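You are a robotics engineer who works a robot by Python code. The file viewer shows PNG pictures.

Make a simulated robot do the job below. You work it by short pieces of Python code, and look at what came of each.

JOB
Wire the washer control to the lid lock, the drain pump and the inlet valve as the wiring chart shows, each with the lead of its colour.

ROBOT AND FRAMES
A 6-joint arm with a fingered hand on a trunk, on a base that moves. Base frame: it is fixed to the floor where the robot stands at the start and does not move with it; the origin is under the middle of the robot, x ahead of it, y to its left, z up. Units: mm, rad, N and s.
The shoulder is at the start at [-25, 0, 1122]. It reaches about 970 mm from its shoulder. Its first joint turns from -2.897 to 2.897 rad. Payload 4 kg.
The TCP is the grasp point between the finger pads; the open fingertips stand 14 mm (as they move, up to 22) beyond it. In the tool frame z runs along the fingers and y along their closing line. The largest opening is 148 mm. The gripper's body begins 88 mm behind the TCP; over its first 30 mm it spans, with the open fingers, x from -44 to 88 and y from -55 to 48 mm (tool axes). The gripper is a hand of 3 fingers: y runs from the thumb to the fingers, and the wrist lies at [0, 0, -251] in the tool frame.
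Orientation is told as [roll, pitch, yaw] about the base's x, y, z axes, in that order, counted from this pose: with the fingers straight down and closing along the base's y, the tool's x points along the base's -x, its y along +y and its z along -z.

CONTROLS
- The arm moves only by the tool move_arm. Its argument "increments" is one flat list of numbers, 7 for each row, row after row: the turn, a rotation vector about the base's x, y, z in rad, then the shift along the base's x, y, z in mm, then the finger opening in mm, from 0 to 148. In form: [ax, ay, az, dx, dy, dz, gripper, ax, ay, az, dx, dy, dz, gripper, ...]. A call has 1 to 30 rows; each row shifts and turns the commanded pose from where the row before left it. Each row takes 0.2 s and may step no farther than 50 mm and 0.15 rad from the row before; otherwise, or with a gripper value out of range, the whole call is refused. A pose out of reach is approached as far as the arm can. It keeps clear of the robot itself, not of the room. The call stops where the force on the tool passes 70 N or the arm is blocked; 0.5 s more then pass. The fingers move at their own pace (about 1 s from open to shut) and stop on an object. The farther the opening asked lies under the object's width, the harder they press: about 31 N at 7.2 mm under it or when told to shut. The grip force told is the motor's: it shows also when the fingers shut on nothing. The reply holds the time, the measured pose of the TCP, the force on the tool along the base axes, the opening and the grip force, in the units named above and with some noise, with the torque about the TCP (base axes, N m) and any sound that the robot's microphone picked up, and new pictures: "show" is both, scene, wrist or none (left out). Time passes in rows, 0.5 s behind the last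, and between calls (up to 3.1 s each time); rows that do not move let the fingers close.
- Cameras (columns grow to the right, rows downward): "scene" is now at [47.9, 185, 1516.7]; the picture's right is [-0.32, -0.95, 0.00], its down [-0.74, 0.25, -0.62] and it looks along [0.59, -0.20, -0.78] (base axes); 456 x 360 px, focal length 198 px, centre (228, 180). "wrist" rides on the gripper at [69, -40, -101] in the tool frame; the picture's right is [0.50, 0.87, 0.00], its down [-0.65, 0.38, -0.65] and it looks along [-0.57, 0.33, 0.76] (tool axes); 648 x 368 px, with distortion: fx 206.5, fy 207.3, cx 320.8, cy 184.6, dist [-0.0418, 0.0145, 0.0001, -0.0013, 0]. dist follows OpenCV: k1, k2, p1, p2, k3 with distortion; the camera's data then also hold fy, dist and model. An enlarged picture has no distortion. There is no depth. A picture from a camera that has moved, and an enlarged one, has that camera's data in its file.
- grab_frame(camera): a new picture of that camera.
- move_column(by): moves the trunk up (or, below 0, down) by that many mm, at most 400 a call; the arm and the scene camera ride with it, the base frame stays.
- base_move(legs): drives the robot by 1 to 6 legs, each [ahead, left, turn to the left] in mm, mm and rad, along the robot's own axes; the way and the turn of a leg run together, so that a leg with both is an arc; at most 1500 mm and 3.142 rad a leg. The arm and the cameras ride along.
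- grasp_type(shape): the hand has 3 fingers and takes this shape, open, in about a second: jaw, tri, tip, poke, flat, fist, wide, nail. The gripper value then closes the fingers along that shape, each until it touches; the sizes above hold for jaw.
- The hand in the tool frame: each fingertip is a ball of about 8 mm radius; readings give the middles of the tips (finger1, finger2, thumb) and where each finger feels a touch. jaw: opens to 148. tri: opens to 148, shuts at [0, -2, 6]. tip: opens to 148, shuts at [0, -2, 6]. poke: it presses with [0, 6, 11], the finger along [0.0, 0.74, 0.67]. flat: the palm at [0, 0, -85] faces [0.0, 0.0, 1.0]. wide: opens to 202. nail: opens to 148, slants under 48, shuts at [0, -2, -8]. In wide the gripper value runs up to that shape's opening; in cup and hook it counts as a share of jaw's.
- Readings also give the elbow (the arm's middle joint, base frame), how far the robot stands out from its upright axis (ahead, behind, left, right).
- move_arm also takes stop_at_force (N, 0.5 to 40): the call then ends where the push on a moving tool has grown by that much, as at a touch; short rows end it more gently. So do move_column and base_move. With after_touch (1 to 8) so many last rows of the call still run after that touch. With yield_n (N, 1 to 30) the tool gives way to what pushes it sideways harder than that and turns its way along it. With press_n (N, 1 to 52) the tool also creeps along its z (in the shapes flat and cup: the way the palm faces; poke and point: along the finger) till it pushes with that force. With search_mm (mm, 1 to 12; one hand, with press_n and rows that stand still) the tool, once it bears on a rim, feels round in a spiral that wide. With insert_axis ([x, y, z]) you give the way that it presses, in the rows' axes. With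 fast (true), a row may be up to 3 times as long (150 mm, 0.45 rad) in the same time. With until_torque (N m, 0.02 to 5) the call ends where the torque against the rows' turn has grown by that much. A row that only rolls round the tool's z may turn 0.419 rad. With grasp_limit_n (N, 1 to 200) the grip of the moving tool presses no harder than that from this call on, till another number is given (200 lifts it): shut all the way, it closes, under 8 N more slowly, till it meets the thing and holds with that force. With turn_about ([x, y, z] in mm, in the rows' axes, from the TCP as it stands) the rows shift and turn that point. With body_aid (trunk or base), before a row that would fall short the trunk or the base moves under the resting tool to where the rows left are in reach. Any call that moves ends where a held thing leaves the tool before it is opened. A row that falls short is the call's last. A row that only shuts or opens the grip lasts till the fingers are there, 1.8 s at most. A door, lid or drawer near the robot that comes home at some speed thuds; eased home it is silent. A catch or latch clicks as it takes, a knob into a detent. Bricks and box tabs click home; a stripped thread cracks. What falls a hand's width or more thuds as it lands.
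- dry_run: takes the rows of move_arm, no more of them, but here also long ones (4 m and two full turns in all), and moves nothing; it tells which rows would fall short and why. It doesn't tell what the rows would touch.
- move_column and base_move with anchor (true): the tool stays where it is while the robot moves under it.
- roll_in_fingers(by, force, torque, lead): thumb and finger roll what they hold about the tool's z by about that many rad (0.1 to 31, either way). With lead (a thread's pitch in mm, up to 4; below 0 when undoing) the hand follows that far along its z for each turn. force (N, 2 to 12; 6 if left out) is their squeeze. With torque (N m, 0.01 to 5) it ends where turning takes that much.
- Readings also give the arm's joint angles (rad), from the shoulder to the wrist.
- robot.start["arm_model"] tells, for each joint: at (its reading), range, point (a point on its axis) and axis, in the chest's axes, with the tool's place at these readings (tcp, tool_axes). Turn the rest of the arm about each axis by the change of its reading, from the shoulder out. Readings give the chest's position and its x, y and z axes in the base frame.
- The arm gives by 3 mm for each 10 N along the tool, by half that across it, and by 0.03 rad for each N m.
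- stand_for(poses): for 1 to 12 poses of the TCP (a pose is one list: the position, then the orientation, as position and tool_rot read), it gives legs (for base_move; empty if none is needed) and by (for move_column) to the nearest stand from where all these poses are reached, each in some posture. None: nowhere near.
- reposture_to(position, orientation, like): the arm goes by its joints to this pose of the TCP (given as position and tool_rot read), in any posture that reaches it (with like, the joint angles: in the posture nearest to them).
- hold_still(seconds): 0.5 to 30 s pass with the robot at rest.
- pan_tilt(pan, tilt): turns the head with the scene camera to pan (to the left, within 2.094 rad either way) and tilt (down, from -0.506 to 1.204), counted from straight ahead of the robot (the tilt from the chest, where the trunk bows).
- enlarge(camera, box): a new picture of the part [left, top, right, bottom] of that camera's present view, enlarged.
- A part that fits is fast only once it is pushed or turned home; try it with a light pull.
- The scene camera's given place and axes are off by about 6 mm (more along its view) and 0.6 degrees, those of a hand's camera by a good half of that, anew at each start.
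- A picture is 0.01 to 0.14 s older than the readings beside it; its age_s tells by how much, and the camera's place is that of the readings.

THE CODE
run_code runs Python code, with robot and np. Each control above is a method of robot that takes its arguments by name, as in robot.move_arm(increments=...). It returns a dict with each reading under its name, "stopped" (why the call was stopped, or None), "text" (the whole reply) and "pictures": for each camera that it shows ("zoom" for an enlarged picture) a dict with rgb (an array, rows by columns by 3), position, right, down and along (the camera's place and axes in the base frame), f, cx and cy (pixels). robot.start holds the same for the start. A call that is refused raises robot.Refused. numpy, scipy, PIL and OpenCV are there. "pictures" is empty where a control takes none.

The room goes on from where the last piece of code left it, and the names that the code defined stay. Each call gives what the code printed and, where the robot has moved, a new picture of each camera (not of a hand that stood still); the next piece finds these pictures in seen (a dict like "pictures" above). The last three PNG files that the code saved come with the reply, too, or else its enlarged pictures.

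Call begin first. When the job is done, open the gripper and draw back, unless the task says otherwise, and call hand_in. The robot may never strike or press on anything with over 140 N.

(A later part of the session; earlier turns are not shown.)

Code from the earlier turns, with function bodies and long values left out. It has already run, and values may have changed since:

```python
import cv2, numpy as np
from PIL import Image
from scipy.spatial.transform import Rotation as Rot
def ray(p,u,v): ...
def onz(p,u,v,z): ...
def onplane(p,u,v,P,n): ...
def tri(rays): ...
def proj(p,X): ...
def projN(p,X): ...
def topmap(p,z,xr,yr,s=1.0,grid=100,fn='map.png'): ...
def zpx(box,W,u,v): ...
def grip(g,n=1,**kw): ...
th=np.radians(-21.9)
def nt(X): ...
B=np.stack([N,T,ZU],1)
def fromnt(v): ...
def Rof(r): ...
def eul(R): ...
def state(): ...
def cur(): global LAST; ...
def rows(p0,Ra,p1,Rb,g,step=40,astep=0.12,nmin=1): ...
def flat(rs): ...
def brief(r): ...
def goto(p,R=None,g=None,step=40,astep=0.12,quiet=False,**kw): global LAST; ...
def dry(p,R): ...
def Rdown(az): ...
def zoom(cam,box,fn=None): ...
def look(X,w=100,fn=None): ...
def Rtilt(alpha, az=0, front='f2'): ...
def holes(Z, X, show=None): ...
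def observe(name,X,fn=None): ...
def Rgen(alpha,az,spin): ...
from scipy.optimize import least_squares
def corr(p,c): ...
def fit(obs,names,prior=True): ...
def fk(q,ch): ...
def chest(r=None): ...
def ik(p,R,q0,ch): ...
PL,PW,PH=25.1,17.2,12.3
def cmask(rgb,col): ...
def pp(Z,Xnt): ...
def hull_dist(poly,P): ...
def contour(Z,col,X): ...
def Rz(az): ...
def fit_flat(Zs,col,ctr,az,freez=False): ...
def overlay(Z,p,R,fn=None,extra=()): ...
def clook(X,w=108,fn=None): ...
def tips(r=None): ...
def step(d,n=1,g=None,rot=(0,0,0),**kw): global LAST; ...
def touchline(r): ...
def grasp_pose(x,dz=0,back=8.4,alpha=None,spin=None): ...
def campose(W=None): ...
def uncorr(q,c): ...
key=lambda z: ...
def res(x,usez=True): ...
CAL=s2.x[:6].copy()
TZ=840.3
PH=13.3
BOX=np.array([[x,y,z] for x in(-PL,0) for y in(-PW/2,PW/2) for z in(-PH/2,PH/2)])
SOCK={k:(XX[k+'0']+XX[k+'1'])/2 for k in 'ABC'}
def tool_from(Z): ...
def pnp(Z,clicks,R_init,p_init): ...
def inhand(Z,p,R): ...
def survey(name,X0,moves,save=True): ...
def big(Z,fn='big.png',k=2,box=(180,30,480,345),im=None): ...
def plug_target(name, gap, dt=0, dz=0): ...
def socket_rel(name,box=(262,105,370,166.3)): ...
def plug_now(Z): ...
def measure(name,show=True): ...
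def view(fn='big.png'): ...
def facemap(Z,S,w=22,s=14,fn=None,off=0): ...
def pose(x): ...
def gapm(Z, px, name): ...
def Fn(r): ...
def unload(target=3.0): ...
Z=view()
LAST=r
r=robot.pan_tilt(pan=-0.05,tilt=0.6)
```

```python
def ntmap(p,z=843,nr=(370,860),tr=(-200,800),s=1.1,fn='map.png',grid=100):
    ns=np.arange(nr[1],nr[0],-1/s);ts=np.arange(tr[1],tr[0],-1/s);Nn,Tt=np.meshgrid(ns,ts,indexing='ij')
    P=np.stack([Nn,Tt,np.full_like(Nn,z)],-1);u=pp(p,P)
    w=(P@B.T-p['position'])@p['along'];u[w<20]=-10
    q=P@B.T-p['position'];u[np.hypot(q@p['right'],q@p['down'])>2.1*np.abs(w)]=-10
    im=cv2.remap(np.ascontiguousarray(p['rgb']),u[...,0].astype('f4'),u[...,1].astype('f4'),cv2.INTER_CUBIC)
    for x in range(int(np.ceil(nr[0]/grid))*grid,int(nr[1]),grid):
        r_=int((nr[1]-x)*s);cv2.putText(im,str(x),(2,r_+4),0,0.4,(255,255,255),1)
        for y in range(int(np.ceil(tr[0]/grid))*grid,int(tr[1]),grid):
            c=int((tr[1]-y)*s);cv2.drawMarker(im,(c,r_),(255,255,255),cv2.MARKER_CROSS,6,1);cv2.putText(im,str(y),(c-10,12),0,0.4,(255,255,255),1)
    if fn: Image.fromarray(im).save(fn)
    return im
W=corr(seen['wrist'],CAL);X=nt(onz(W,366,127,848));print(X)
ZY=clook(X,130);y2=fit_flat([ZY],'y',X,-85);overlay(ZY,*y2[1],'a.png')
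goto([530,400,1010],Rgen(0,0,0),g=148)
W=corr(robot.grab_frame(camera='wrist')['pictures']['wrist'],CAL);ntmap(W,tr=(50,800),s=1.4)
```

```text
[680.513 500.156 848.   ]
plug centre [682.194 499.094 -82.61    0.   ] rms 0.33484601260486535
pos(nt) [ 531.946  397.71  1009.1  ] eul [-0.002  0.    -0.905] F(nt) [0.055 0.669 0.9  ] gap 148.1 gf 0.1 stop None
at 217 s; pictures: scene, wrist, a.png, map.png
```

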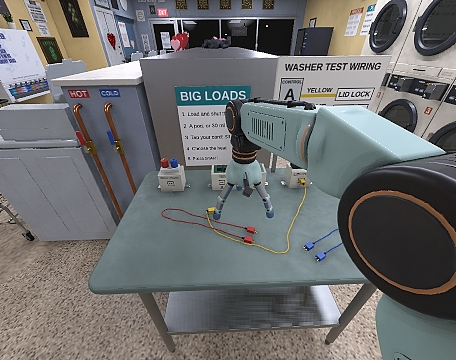

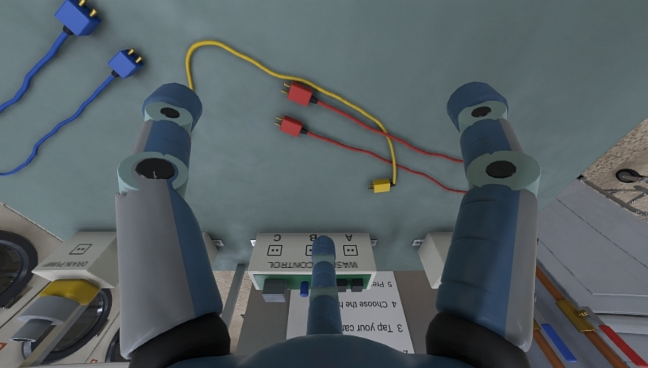

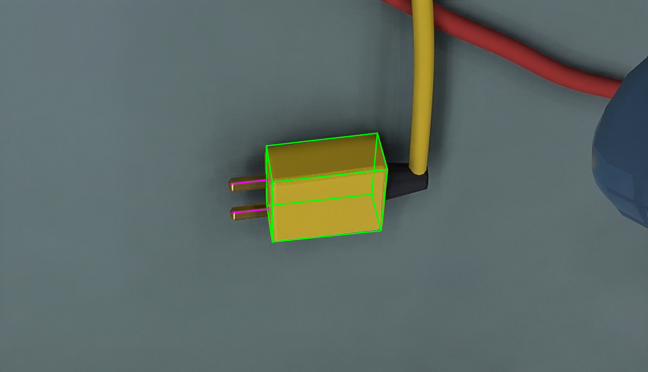

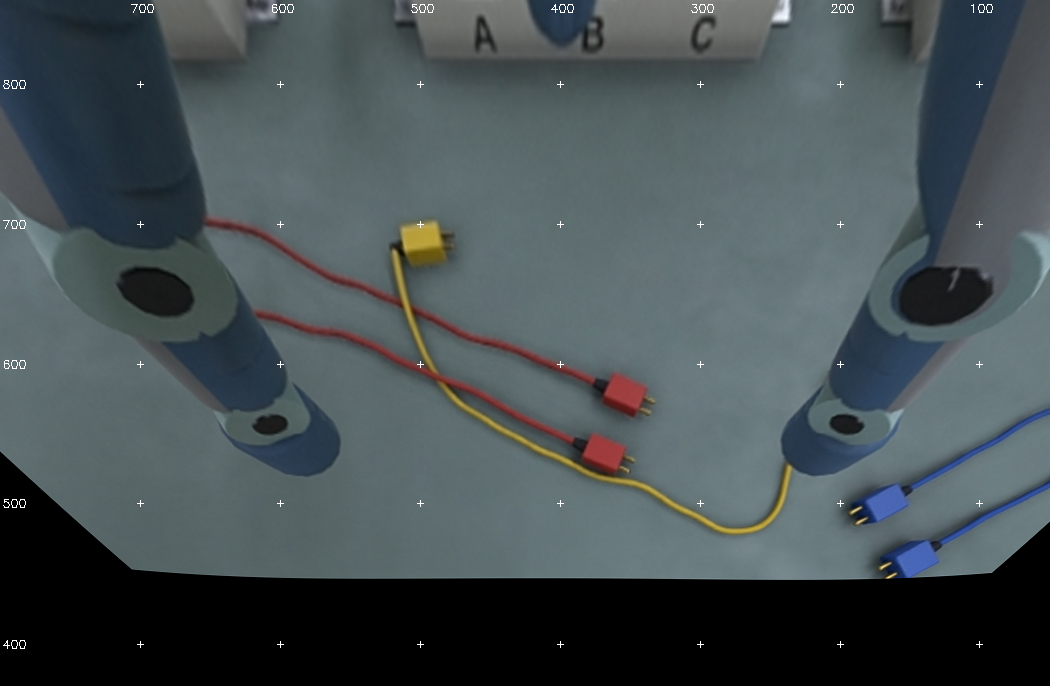

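```python
PT=np.array([0,10.0,6.0])
def grasp_pose(x,dz=0,back=7.5,alpha=56):
    R=Rgen(alpha,x[2],120)
    P=np.array([x[0],x[1],849.4+dz])+Rz(x[2])@[-back,0,0]
    return P-nt(R@PT),R
def basent(): return nt(np.r_[LAST['robot x, y, heading'][:2],0])
def ik_at(p,R,bn,bt,q0=(0,0.7,0,1.2,-0.7,1.0,-1.0)):
    cp,cR=chest();d=fromnt([bn,bt,0]-basent())
    q,e=ik(p,R,q0,(cp+d,cR));return np.round(q,2),round(e,1)
cur()
p,R=grasp_pose(y2[0],alpha=47)
for bn,bt in [(20,450),(60,450),(60,520),(20,550),(90,450)]:
    print(bn,bt,ik_at(p,R,bn,bt),ik_at(p+[0,0,60],R,bn,bt),ik_at([790,454,897],Rgen(47,0,120),bn,bt))
```

```text
20 450 (array([-0.34,  1.05,  0.  ,  0.51, -0.87,  1.61, -1.29]), np.float64(0.0)) (array([-0.35,  1.07,  0.  ,  0.29, -0.88,  1.74, -1.43]), np.float64(0.0)) (array([-0.  ,  0.62,  0.  ,  1.24, -0.01,  0.25, -3.13]), np.float64(0.0))
60 450 (array([-0.36,  0.85,  0.  ,  0.92, -0.87,  1.48, -1.11]), np.float64(0.0)) (array([-0.37,  0.79,  0.  ,  0.86, -0.86,  1.57, -1.2 ]), np.float64(0.0)) (array([-0.  ,  0.51,  0.  ,  1.44, -0.02,  0.16, -3.12]), np.float64(0.0))
60 520 (array([-0.26,  0.77,  0.  ,  1.07, -0.89,  1.36, -1.12]), np.float64(0.0)) (array([-0.26,  0.7 ,  0.  ,  1.02, -0.87,  1.44, -1.21]), np.float64(0.0)) (array([ 0.13,  0.52,  0.  ,  1.43, -2.57, -0.2 , -0.62]), np.float64(0.0))
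20 550 (array([-0.2 ,  0.89,  0.  ,  0.83, -0.88,  1.4 , -1.26]), np.float64(0.0)) (array([-0.2 ,  0.84,  0.  ,  0.75, -0.86,  1.48, -1.35]), np.float64(0.0)) (array([ 0.17,  0.64,  0.  ,  1.2 ,  0.48,  0.31, -3.69]), np.float64(0.0))
90 450 (array([-0.38,  0.75,  0.  ,  1.12, -0.87,  1.43, -1.02]), np.float64(0.0)) (array([-0.39,  0.69,  0.  ,  1.07, -0.86,  1.51, -1.11]), np.float64(0.0)) (array([-0.  ,  0.44,  0.  ,  1.58, -0.03,  0.09, -3.11]), np.float64(0.0))
at 217 s; pictures: scene, wrist
```

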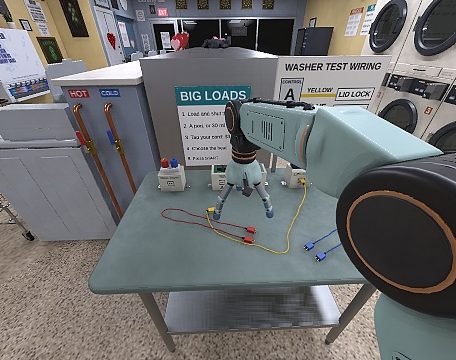

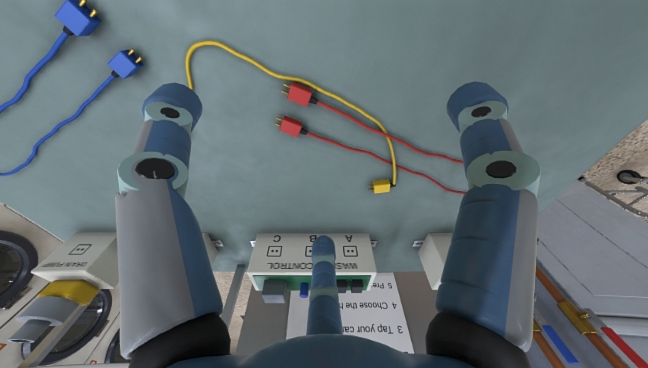

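```python
def base_to(bn,bt,**kw):
    global LAST
    cur();d=np.array([bn,bt,0])-basent();hd=LAST['robot x, y, heading'][2]
    v=Rot.from_euler('z',-hd).as_matrix()@fromnt(d)
    LAST=robot.base_move(legs=[[float(v[0]),float(v[1]),float(th-hd) if abs(th-hd)>0.02 else 0.0]],**kw)
    print('base',basent(),LAST['robot x, y, heading'][2],brief(LAST))
def path(p,Rs,n=1,**kw):
    # go to p through a list of orientations
    p0=nt(cur()[0])
    for i,R in enumerate(Rs):
        q=p0+(np.array(p)-p0)*(i+1)/len(Rs)
        d=dry(q,R)
        if not d.startswith('every'): print(d);raise RuntimeError('reach')
        goto(q,R,quiet=i<len(Rs)-1,**kw)
        if LAST['stopped']: print(LAST['stopped']);raise RuntimeError('stopped')
    print('joints',LAST['joint angles'])
goto([540,300,990],Rgen(10,0,0),g=36)
base_to(70,450)
p,R=grasp_pose(y2[0],alpha=47)
path(p+[0,0,60],[Rgen(25,-40,60),R])
goto(p+[0,0,14],R,step=15)
Zg=clook([*y2[0][:2],847],150);overlay(Zg,*y2[1],'b.png');print(touchline(LAST),p)
```

```text
pos(nt) [539.522 300.845 990.6  ] eul [ 0.091 -0.154 -0.909] F(nt) [ 0.02  -0.854 -0.4  ] gap 102.6 gf 0.2 stop None
base [ 67.316 452.675   0.   ] -0.379 pos(nt) [588.891 510.488 991.6  ] eul [ 0.089 -0.155 -0.909] F(nt) [-0.222 -0.52   0.3  ] gap 36.4 gf 0.1 stop None
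pos(nt) [679.301 502.751 921.3  ] eul [-0.819 -0.004 -0.259] F(nt) [-0.632  0.5   -0.4  ] gap 36.4 gf 0.1 stop None
joints [-0.374, 0.75, 0.0, 0.944, -0.862, 1.546, -1.154]
pos(nt) [681.415 504.463 874.3  ] eul [-0.82  -0.002 -0.253] F(nt) [0.073 0.891 0.1  ] gap 36.4 gf 0.0 stop None
[] [681.542 504.12  860.806]
at 229 s; pictures: scene, wrist, b.png
```

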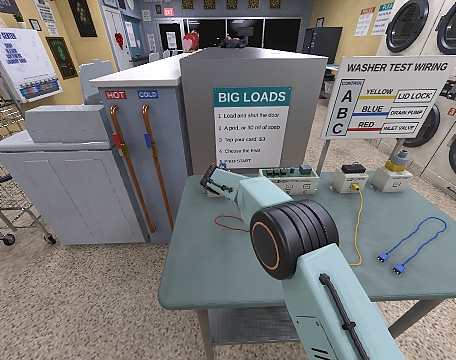

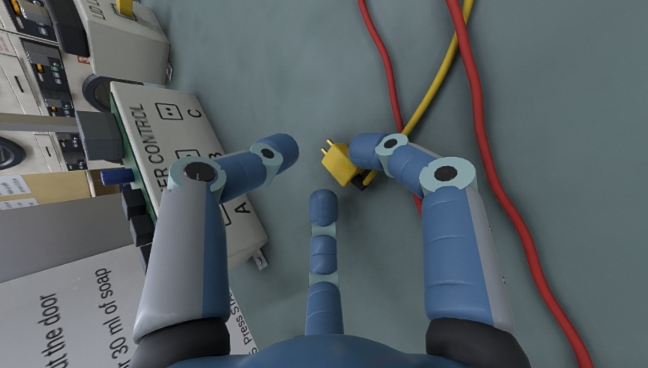

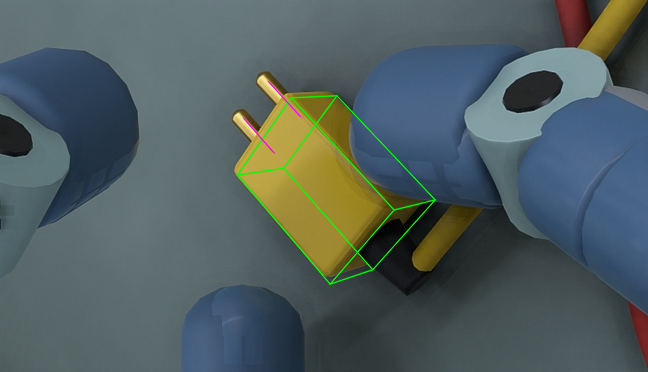

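```python
step(Rz(y2[0][2])@[0.8,0,0],1,g=32)
r=step([0,0,-9],6,stop_at_force=2);print(brief(r)[:130],r.get('touch'))
step([0,0,0],2,g=25)
r=step([0,0,-8],10,stop_at_force=2);print(brief(r)[:130],r.get('touch'));print(tips())
Zg=clook([*y2[0][:2],847],150);overlay(Zg,*y2[1],'b.png')
```

```text
pos(nt) [682.679 503.463 862.7  ] eul [-0.821 -0.001 -0.252] F(nt) [-0.428  0.259  0.4  ] gap 31.9 gf 0.0 stop None None
pos(nt) [682.251 504.261 861.   ] eul [-0.821  0.001 -0.252] F(nt) [-0.094  0.501  1.4  ] gap 24.1 gf 0.0 stop stopped in row 9: t [[11.5, 11.1, 8.7], None, [3.5, -13.8, 6.5]]
[[665.024 504.026 849.766]
 [698.89  508.8   849.225]
 [685.338 486.167 872.478]]
at 235 s; pictures: scene, wrist, b.png
```

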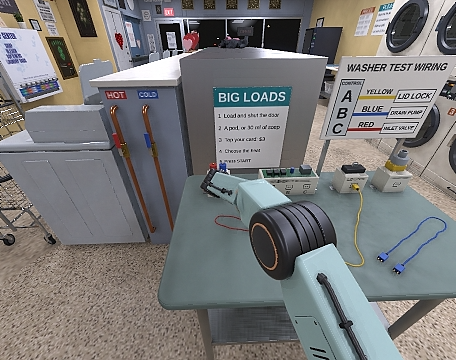

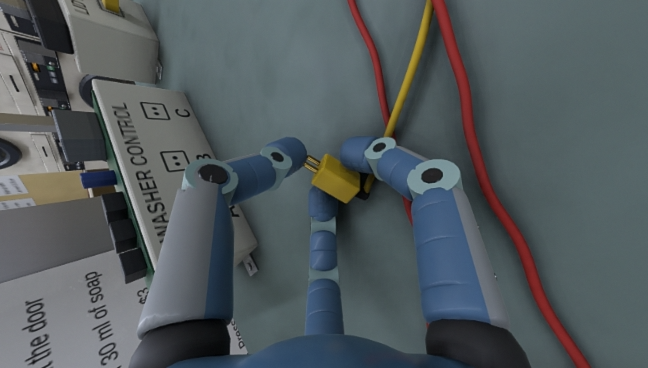

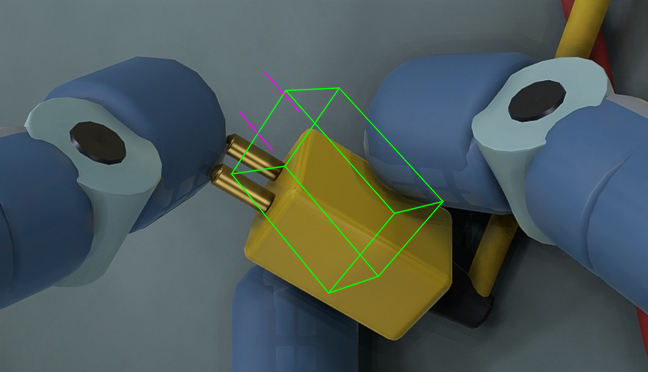

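```python
r=step([0,0,4],4,g=30);print(brief(r)[:130],r.get('touch'))
r=step([0,0,8],6,g=36);print(brief(r)[:130],r.get('touch'))
Zg=clook([*y2[0][:2],847],150);overlay(Zg,*y2[1],'b.png')
```

```text
pos(nt) [682.884 503.222 861.4  ] eul [-0.821 -0.001 -0.254] F(nt) [ 0.78  -0.333  1.3  ] gap 32.1 gf 0.0 stop None None
pos(nt) [682.494 503.388 870.9  ] eul [-0.821 -0.001 -0.254] F(nt) [ 1.412 -0.295  0.2  ] gap 37.6 gf 0.1 stop None None
at 237 s; pictures: scene, wrist, b.png
```

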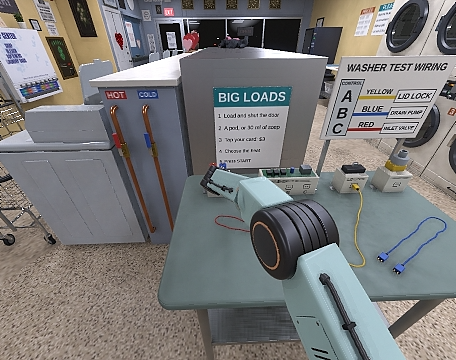

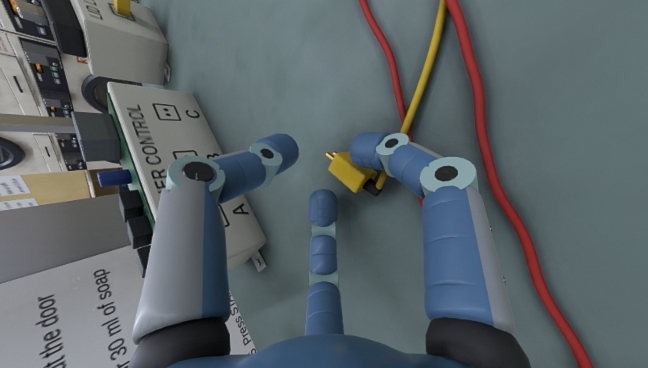

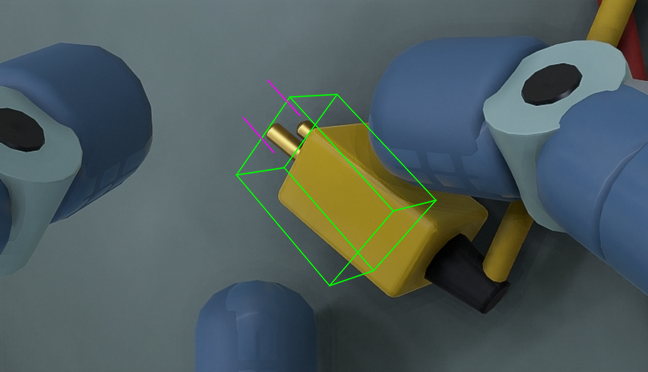

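```python
step([0,0,25],3)
path([670,500,935],[Rgen(25,-40,60),Rgen(10,0,0)],g=110)
W=corr(robot.grab_frame(camera='wrist')['pictures']['wrist'],CAL)
ZY=clook([682,505,848],110,'a.png')
```

```text
pos(nt) [671.077 501.493 933.8  ] eul [ 0.088 -0.151 -0.913] F(nt) [-0.11  -0.799  0.2  ] gap 107.7 gf 0.0 stop None
joints [-0.087, 0.435, 0.0, 1.241, -0.037, 1.086, -0.944]
at 244 s; pictures: scene, wrist, a.png
```

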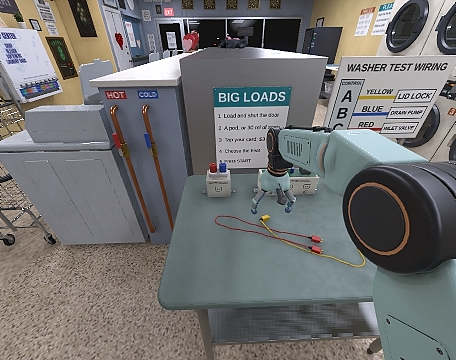

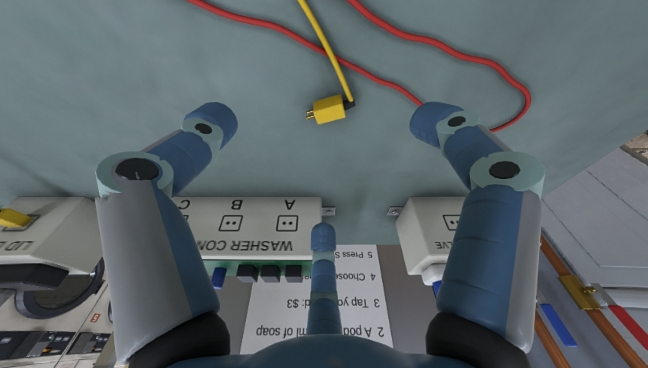

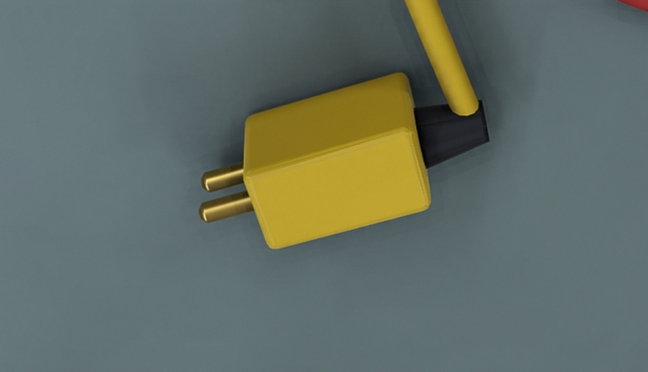

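```python
def fit_side(Z,col,ctr,az):
    c,s_=contour(Z,col,[ctr[0],ctr[1],TZ+8])
    def pose(x):
        R=Rz(x[2])@Rot.from_euler('x',90,degrees=True).as_matrix();return np.array([x[0],x[1],TZ+PW/2])+R@[PL/2,0,0],R
    def f(x):
        p,R=pose(x);return hull_dist(pp(Z,BOX@R.T+p),c)/s_
    c0=nt(onz(Z,*c.mean(0),TZ+8))
    s=least_squares(f,[c0[0],c0[1],az],loss='soft_l1',f_scale=0.2);print(s.x,np.sqrt(np.mean(s.fun**2)));return s.x,pose(s.x)
ys=fit_side(ZY,'y',[682,505],-72);overlay(ZY,*ys[1],'a.png')
# pusher: finger2 of the half-open, upright hand, coming from the device side toward the robot
c=np.array([*ys[0][:2],0]);az=ys[0][2];lft=Rz(az)@[0,1,0];print(lft)
R=Rgen(0,az+90,0);G=70;rr=G/2+8
ball0=c+lft*(PH/2+8+5)+[0,0,TZ+14]
p0=ball0-nt(R@np.array([-0.866*rr,0.5*rr,6]));print(p0,dry(p0,R))
```

```text
[677.849 505.323 -73.14 ] 0.2269635858897511
[0.957 0.29  0.   ]
[655.503 498.551 860.3  ] every row is in reach
fingertips at the last pose, as now bent (base frame): [[768.0, 275.0, 855.0], [857.0, 212.0, 855.0], [757.0, 167.0, 855.0]]
at 244 s; pictures: scene, wrist, a.png
```

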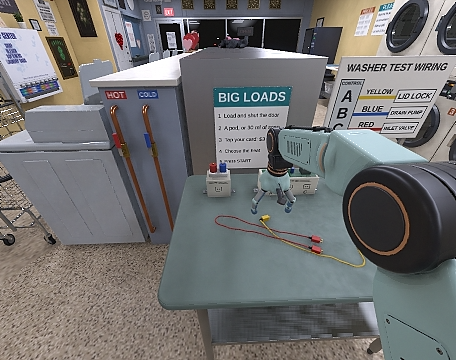

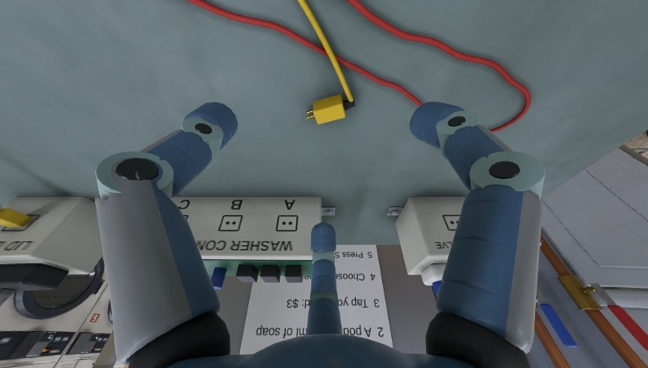

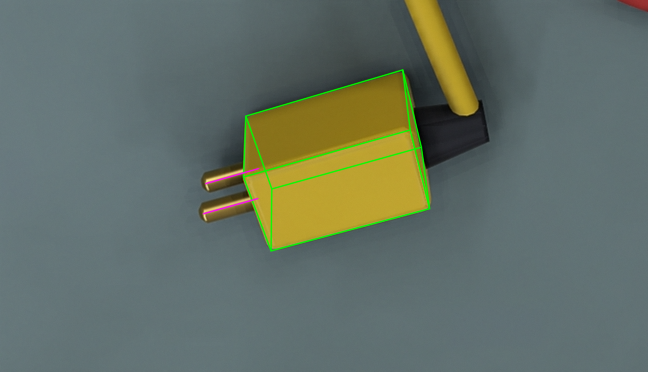

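```python
R=Rgen(-10,az+90,0)
ball0=c+lft*(PH/2+8+4)+[0,0,TZ+13.5]+Rz(az)@[-1,0,0]
p0=ball0-nt(R@np.array([-0.866*rr,0.5*rr,6]))
path(p0+[0,0,35]+lft*4,[R],g=G)
goto(p0+lft*2,R,step=8,stop_at_force=3);print(tips(),ball0)
r=step(-lft*6,3,stop_at_force=3);print(r.get('touch'))
ZY=clook([678,505,848],130,'a.png')
r=step(-lft*10+[0,0,7],5,stop_at_force=3);print(r.get('touch'))
ZY=clook([678,505,848],130,'b.png')
r=step(-lft*9+[0,0,3],5,stop_at_force=3);print(r.get('touch'))
ZY=clook([670,503,848],130,'c.png')
```

```text
pos(nt) [658.507 500.32  902.9  ] eul [-0.089  0.153 -0.62 ] F(nt) [-0.148 -0.167 -1.1  ] gap 61.5 gf 0.0 stop None
joints [-0.096, 0.721, 0.0, 0.805, -0.056, 1.581, -1.236]
pos(nt) [657.856 501.136 867.7  ] eul [-0.091  0.15  -0.613] F(nt) [-0.057  0.947 -1.1  ] gap 70.1 gf 0.1 stop None
[[626.047 529.625 865.282]
 [696.767 513.697 855.077]
 [647.676 458.533 865.268]] [695.407 511.689 853.8  ]
None
None
None
at 254 s; pictures: scene, wrist, a.png, b.png, c.png
```

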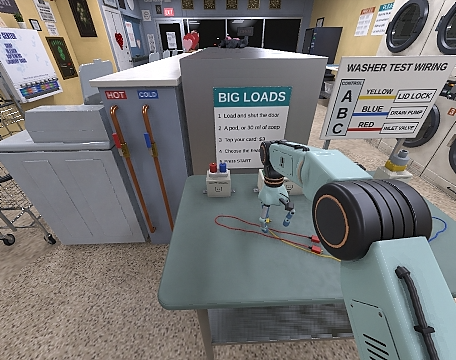

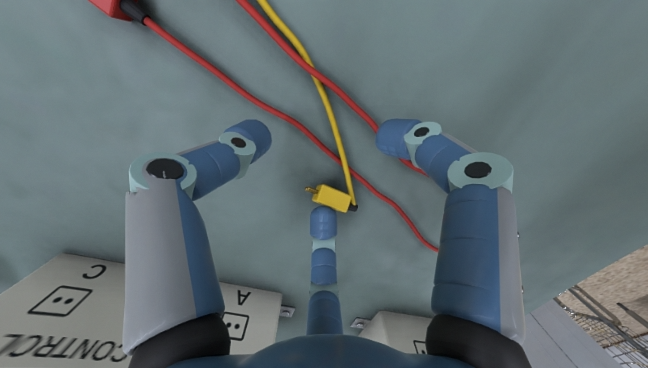

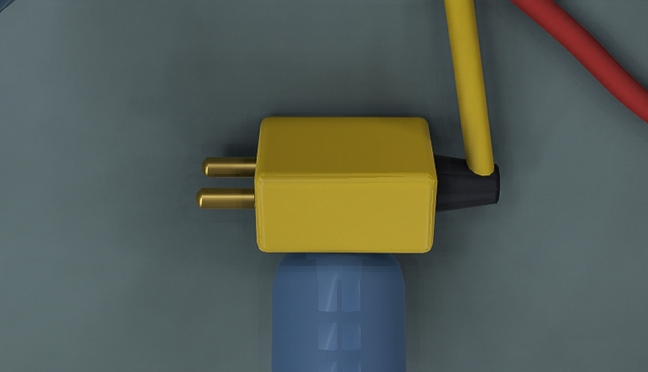

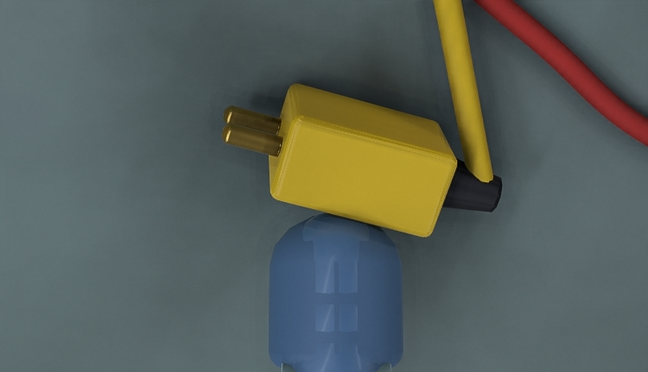

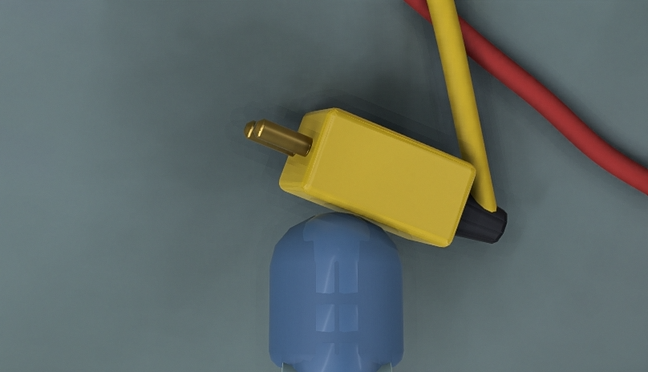

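```python
r=step(-lft*7+[0,0,-1],4,stop_at_force=3);print(r.get('touch'))
ZY=clook([665,503,848],130,'a.png')
```

```text
None
at 255 s; pictures: scene, wrist, a.png
```

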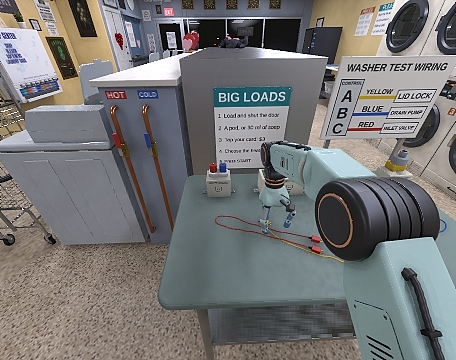

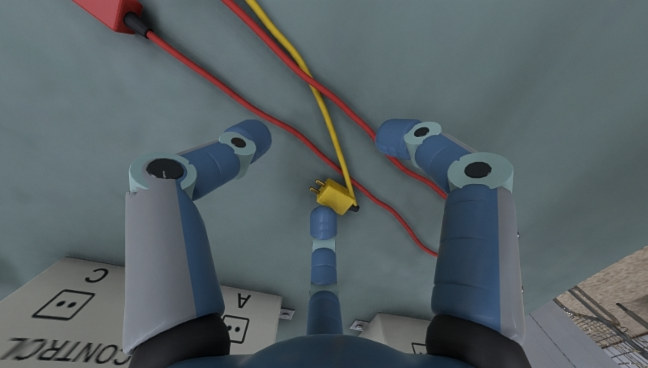

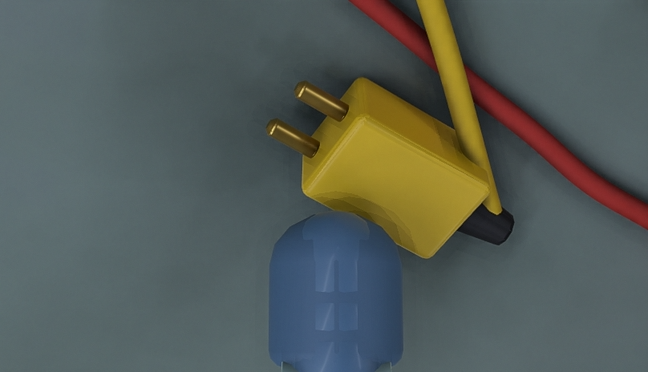

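```python
r=step(lft*8+[0,0,6],4);r=step([0,0,25],3,g=110)
ZY=clook([660,500,848],120,'a.png')
```

```text
at 257 s; pictures: scene, wrist, a.png
```

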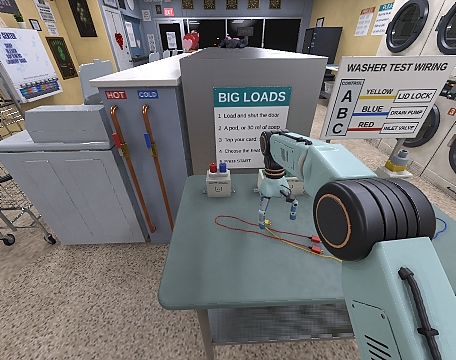

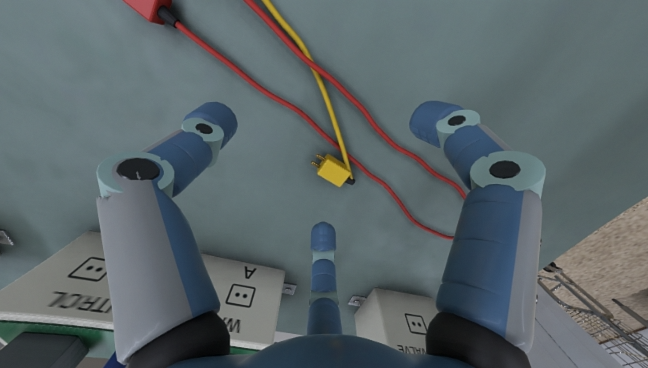

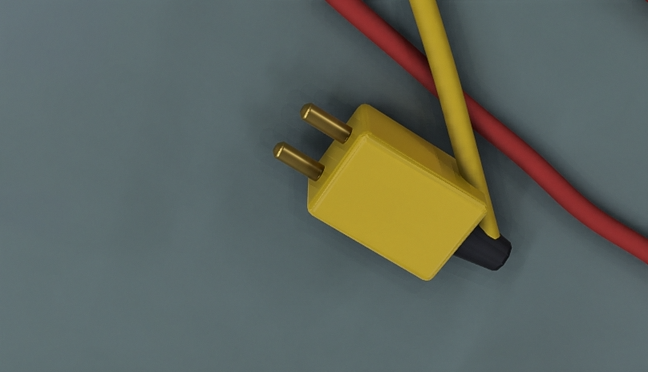

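```python
y2=fit_flat([ZY],'y',[660,500],-105)
cx,cy,az=y2[0][:3]
Bp=np.array([cx,cy,0])+Rz(az)@[-PL/2-9,0,0]
G=70;rr=43;F1=np.array([0.866*rr,0.5*rr,6])
def pusher(phi,off=0,h=11.5):
    R=Rgen(12,0.45*phi+20,60)
    ball=Bp+Rz(phi)@[31,-16.6-off,0]+[0,0,TZ+h]
    return ball-nt(R@F1),R,ball
p,R,ball=pusher(az,3);print(ball)
path(p+[0,0,35],[R],g=G)
goto(p,R,step=6,stop_at_force=2);print(tips(),LAST.get('touch'))
ZY=clook([cx,cy,848],150,'a.png')
```

```text
plug centre [ 658.211  511.085 -104.989    0.   ] rms 0.48200134899163893
[636.833 507.026 851.8  ]
pos(nt) [673.979 487.571 900.9  ] eul [-0.102 -0.184 -0.33 ] F(nt) [-0.613  0.185 -0.4  ] gap 60.4 gf 0.2 stop None
joints [-0.103, 0.463, 0.0, 1.3, -0.157, 1.0, -1.438]
pos(nt) [672.176 488.57  866.8  ] eul [-0.099 -0.181 -0.328] F(nt) [0.612 0.354 1.2  ] gap 69.6 gf 0.1 stop stopped in row 6: the force on the tool changed by as much as was asked; the commanded pose now lies on the row's line, as far along as the tool got
[[636.388 507.64  851.997]
 [709.333 510.543 865.87 ]
 [674.472 445.189 865.455]] None
at 262 s; pictures: scene, wrist, a.png
```

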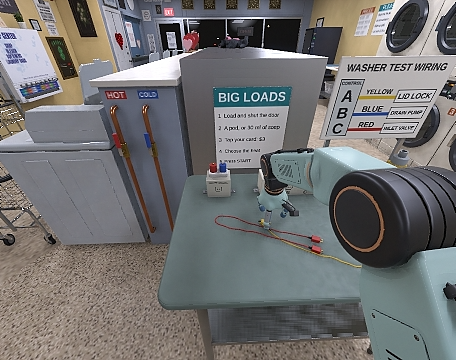

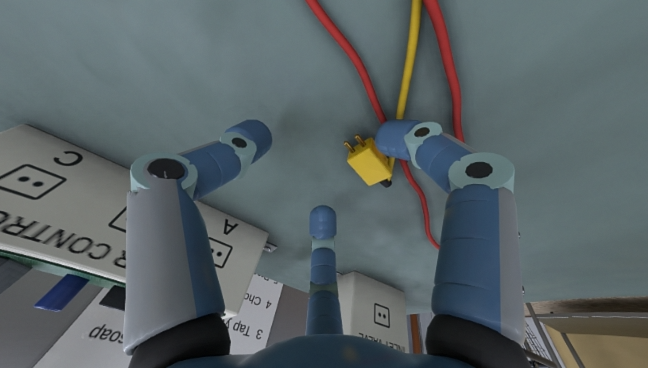

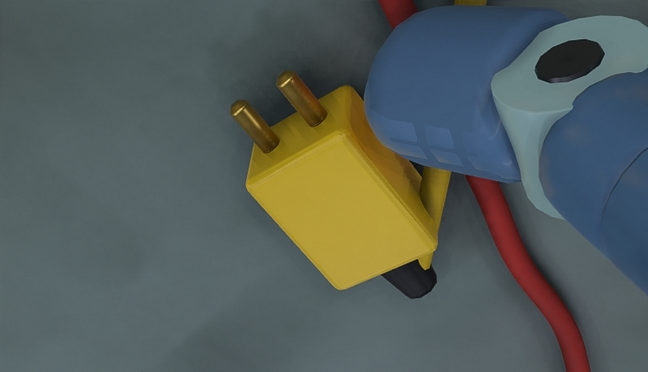

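```python
step([0,0,1.2])
for i,(phi,h) in enumerate([(-95,12.5),(-80,12),(-65,11.5),(-50,11)]):
    p,R,ball=pusher(phi,0,h);goto(p,R,step=3,astep=0.04,stop_at_force=3,quiet=True);print(tips()[0],ball,LAST['stopped'] is not None)
    if i in(1,3): ZY=clook([cx+5,cy+5,848],150,'a%d.png'%i)
```

```text
[644.179 501.695 853.754] [644.546 502.466 852.8  ] False
[652.469 496.551 852.69 ] [652.82 498.49 852.3 ] False
[660.263 497.841 849.661] [661.841 496.791 851.8  ] False
[670.064 498.343 851.822] [670.994 497.484 851.3  ] False
at 270 s; pictures: scene, wrist, a1.png, a3.png
```

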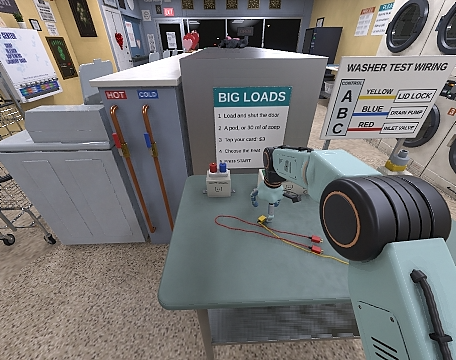

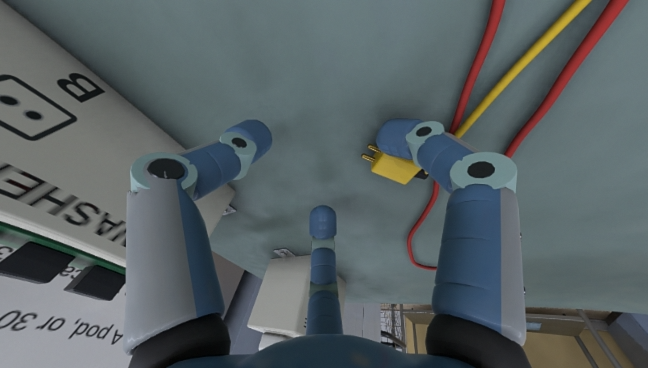

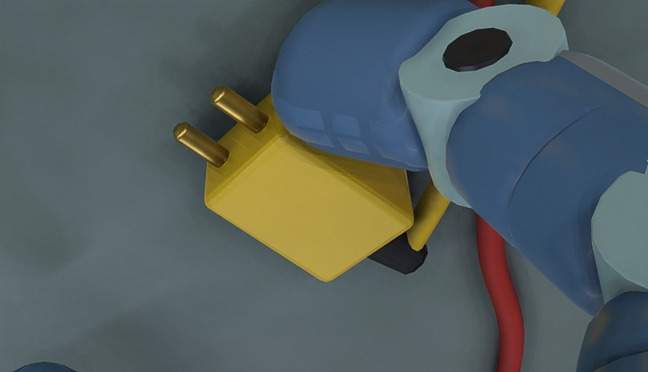

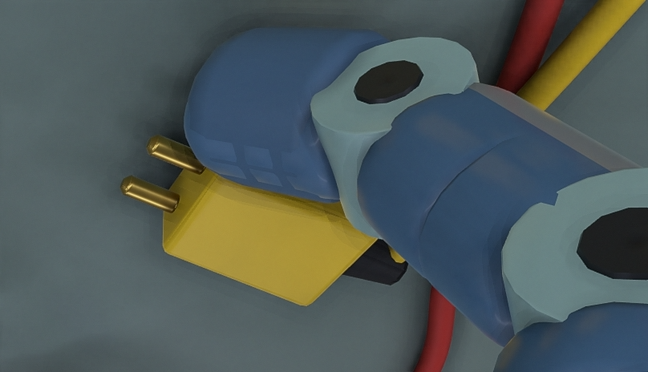

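```python
for i,(phi,h) in enumerate([(-35,11),(-20,11),(-5,11),(10,11)]):
    p,R,ball=pusher(phi,0,h);R=Rgen(12,-2,60);p=ball-nt(R@F1)
    goto(p,R,step=3,astep=0.04,stop_at_force=3,quiet=True);print(tips()[0],ball,LAST['stopped'] is not None)
step([0,-5,3],2);step([0,0,30],3)
path([690,520,925],[Rgen(5,0,0)],g=115)
ZY=clook([685,530,848],150);y2=fit_flat([ZY],'y',[685,530],0);overlay(ZY,*y2[1],'a.png')
```

```text
[678.947 500.294 849.894] [679.657 500.523 851.3  ] False
[688.198 504.284 854.338] [687.237 505.7   851.3  ] False
[693.085 511.797 850.468] [693.22  512.663 851.3  ] False
[697.29  520.303 852.854] [697.196 520.937 851.3  ] False
pos(nt) [690.32  520.114 924.7  ] eul [ 0.045 -0.083 -0.909] F(nt) [-1.113 -0.448  0.4  ] gap 111.1 gf 0.1 stop None
joints [-0.113, 0.578, 0.0, 1.009, -0.038, 1.257, -0.922]
plug centre [666.186 532.843 -43.12    0.   ] rms 0.40400777465217586
at 282 s; pictures: scene, wrist, a.png
```

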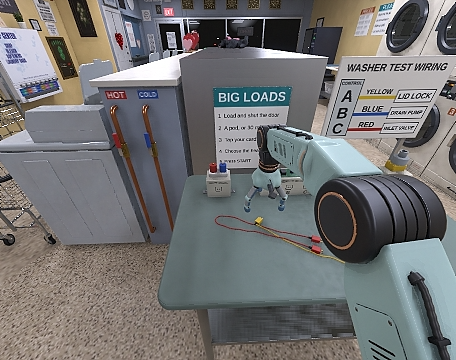

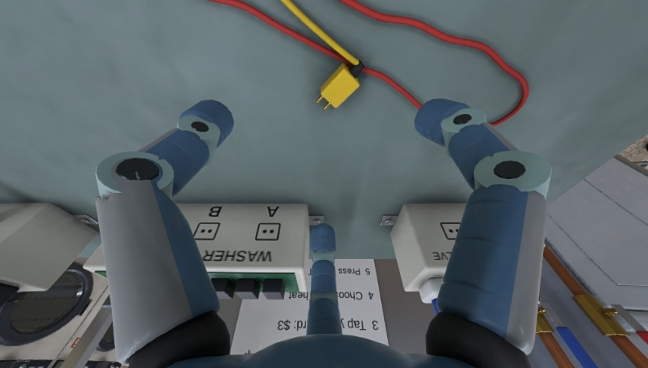

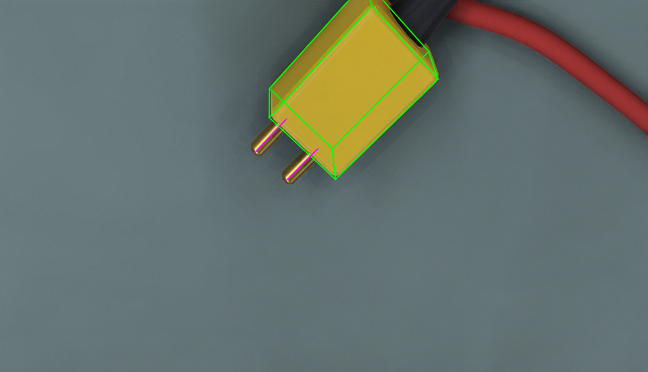

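```python
def sweep(x,dphi=40):
    global Bp
    cx,cy,az=x[:3];Bp=np.array([cx,cy,0])+Rz(az)@[-PL/2-9,0,0]
    R=Rgen(12,np.clip(az+45,-20,35),60)
    def bl(phi,off=0,h=11): return Bp+Rz(phi)@[27.5,-16.6-off,0]+[0,0,TZ+h]-nt(R@F1)
    path(bl(az,3,40),[R],g=70)
    goto(bl(az,3,11.5),R,step=6,stop_at_force=2,quiet=True);print(tips()[0],LAST['stopped'])
    pts_=[bl(az,3,11.5)]+[bl(az+d) for d in np.arange(0,dphi+1,5)]
    rs=[[0,0,0,*fromnt(b-a),70] for a,b in zip(pts_[:-1],pts_[1:])]
    r=robot.move_arm(increments=flat(rs),stop_at_force=4);print(r['stopped'])
    Z1=clook([cx,cy,848],150,'b.png')
    step(Rz(az+dphi)@[0,-5,3],2);step([0,0,30],3)
    goto(nt(cur()[0])+[-15,-5,20],g=110,quiet=True)
    Z=clook([cx+3,cy+10,848],150);y=fit_flat([Z],'y',[cx+3,cy+10],az+dphi*0.8);overlay(Z,*y[1],'a.png');return y
y2=sweep(y2[0],45)
```

```text
pos(nt) [697.958 516.395 894.   ] eul [-0.099 -0.177  0.183] F(nt) [-0.334 -0.242  0.   ] gap 69.6 gf 0.0 stop None
joints [-0.105, 0.531, 0.0, 1.192, -0.04, 1.009, -2.004]
[657.759 514.97  851.547] None
None
plug centre [673.738 547.333 -27.843   0.   ] rms 0.27990021106507434
at 294 s; pictures: scene, wrist, b.png, a.png
```

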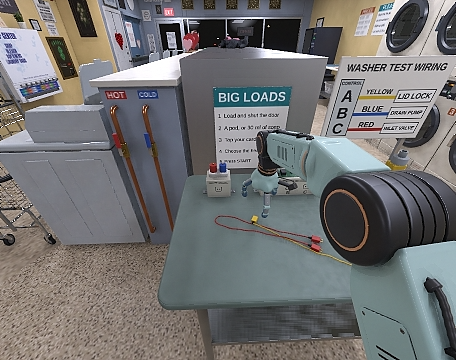

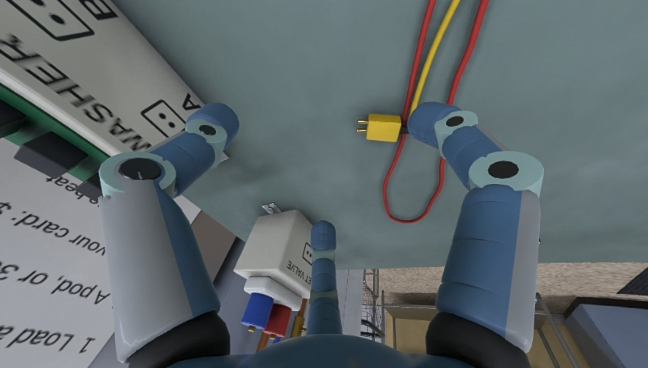

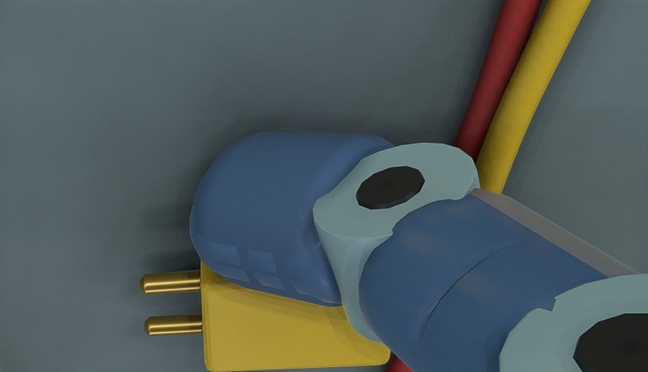

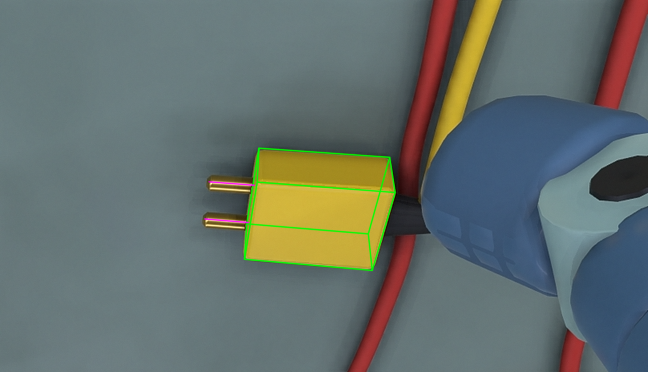

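```python
goto([640,540,940],Rgen(5,-10,90),g=12)
base_to(115,452)
cx,cy,az=y2[0][:3]
R=Rgen(0,az,120)
path([cx,cy,905],[R],g=10)
Z=clook([cx,cy,848],150);overlay(Z,*y2[1],'a.png')
goto([cx,cy,875],R,step=10)
r=step([0,0,-14],14,stop_at_force=2.5);print(brief(r)[:130],r.get('touch'),r['fingertips'])
Z=clook([cx,cy,848],150);overlay(Z,*y2[1],'b.png')
```

```text
pos(nt) [640.182 541.884 939.3  ] eul [-0.076 -0.045  0.495] F(nt) [-0.539 -0.001 -0.4  ] gap 58.6 gf 0.0 stop None
base [115.863 448.803   0.   ] -0.38 pos(nt) [688.375 538.625 938.2  ] eul [-0.073 -0.044  0.492] F(nt) [-0.872 -0.243 -0.4  ] gap 12.9 gf 0.0 stop None
pos(nt) [672.446 547.418 904.9  ] eul [-0.002  0.001  0.699] F(nt) [-0.967  0.797  0.2  ] gap 9.7 gf 0.1 stop None
joints [-0.171, 0.466, 0.0, 1.265, -0.04, 1.204, -2.466]
pos(nt) [674.302 548.164 875.3  ] eul [0.004 0.004 0.707] F(nt) [0.092 0.576 0.2  ] gap 9.5 gf 0.0 stop None
pos(nt) [674.062 547.421 868.4  ] eul [0.004 0.004 0.707] F(nt) [ 0.873 -0.296  0.8  ] gap 10.0 gf 0.0 stop stopped in row 9: the  [[7.9, 7.8, 15.0], None, None] [[11.5, 6.3, 6.1], [-11.3, 5.8, 6.2], [0.3, -13.0, 6.2]]
at 304 s; pictures: scene, wrist, a.png, b.png
```

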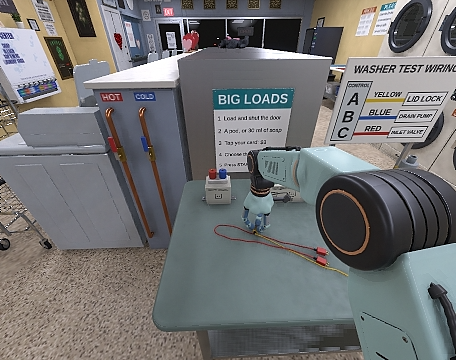

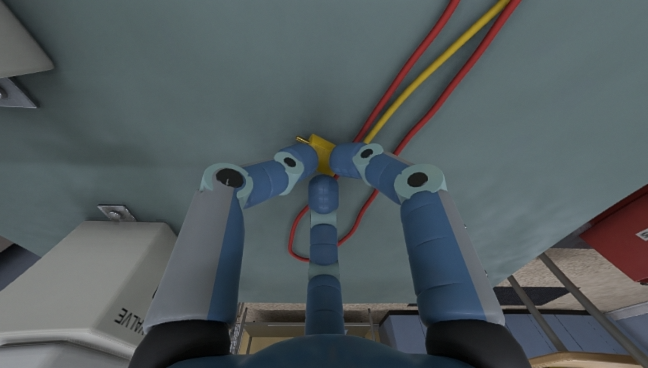

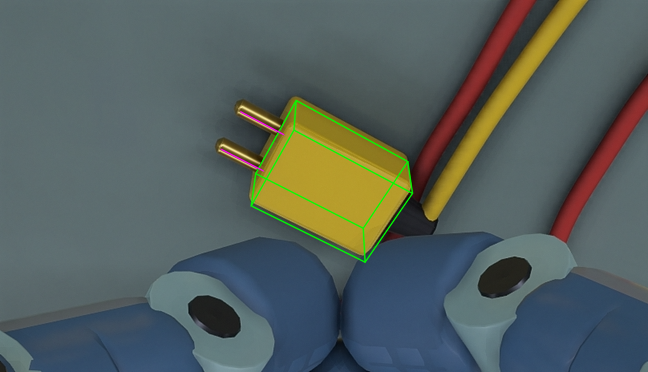

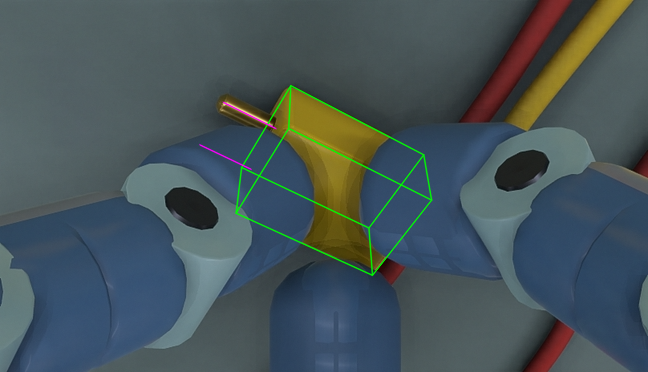

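```python
r=step([0,0,0],3,press_n=3);print(brief(r)[:130],r.get('touch'))
r=step([25,3,0],10,rot=(0,0,np.radians(25)),press_n=3);print(brief(r)[:160],r.get('touch'))
Z=clook(nt(np.array(r['position']))-[0,0,20],150,'a.png')
```

```text
pos(nt) [673.783 547.309 868.3  ] eul [0.004 0.004 0.707] F(nt) [-0.28 -0.35  3.03] gap 9.8 gf 0.1 stop None [[9.0, 8.5, 15.6], [-8.7, 7.2, 15.2], None]
pos(nt) [698.921 550.732 868.5  ] eul [0.001 0.001 1.142] F(nt) [-0.278 -0.112  1.4  ] gap 9.8 gf 0.0 stop None [[7.7, 8.6, 14.6], None, None]
at 307 s; pictures: scene, wrist, a.png
```

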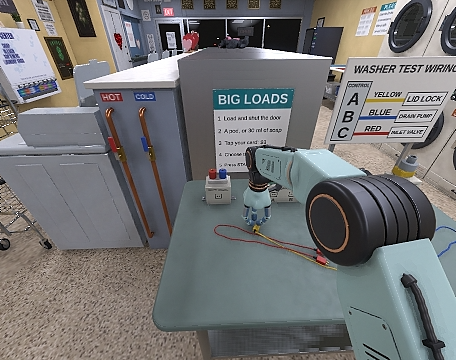

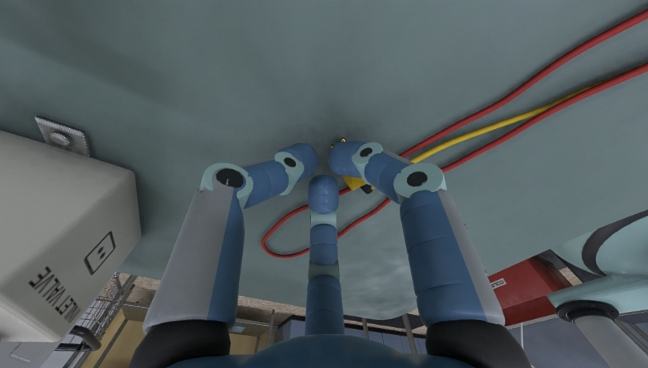

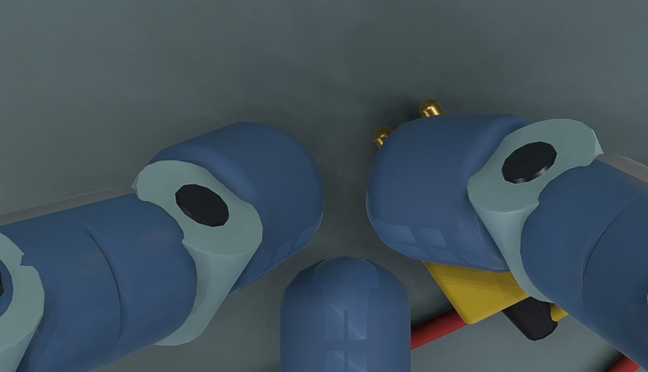

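```python
step([0,0,30],3)
path([680,545,925],[Rgen(5,-10,60),Rgen(5,0,0)],g=115)
ZY=clook([670,545,848],190);y2=fit_flat([ZY],'y',[678,547],-30);overlay(ZY,*y2[1],'a.png')
W=corr(robot.grab_frame(camera='wrist')['pictures']['wrist'],CAL);ntmap(W,nr=(580,760),tr=(420,680),s=3,grid=20)
```

```text
pos(nt) [679.709 546.242 923.7  ] eul [ 0.043 -0.071 -0.906] F(nt) [-0.039  1.17  -1.1  ] gap 113.0 gf 0.1 stop None
joints [-0.173, 0.415, 0.0, 1.304, -0.054, 1.136, -0.855]
plug centre [675.268 543.717 -37.236   0.   ] rms 0.7969811182920753
at 315 s; pictures: scene, wrist, a.png, map.png
```

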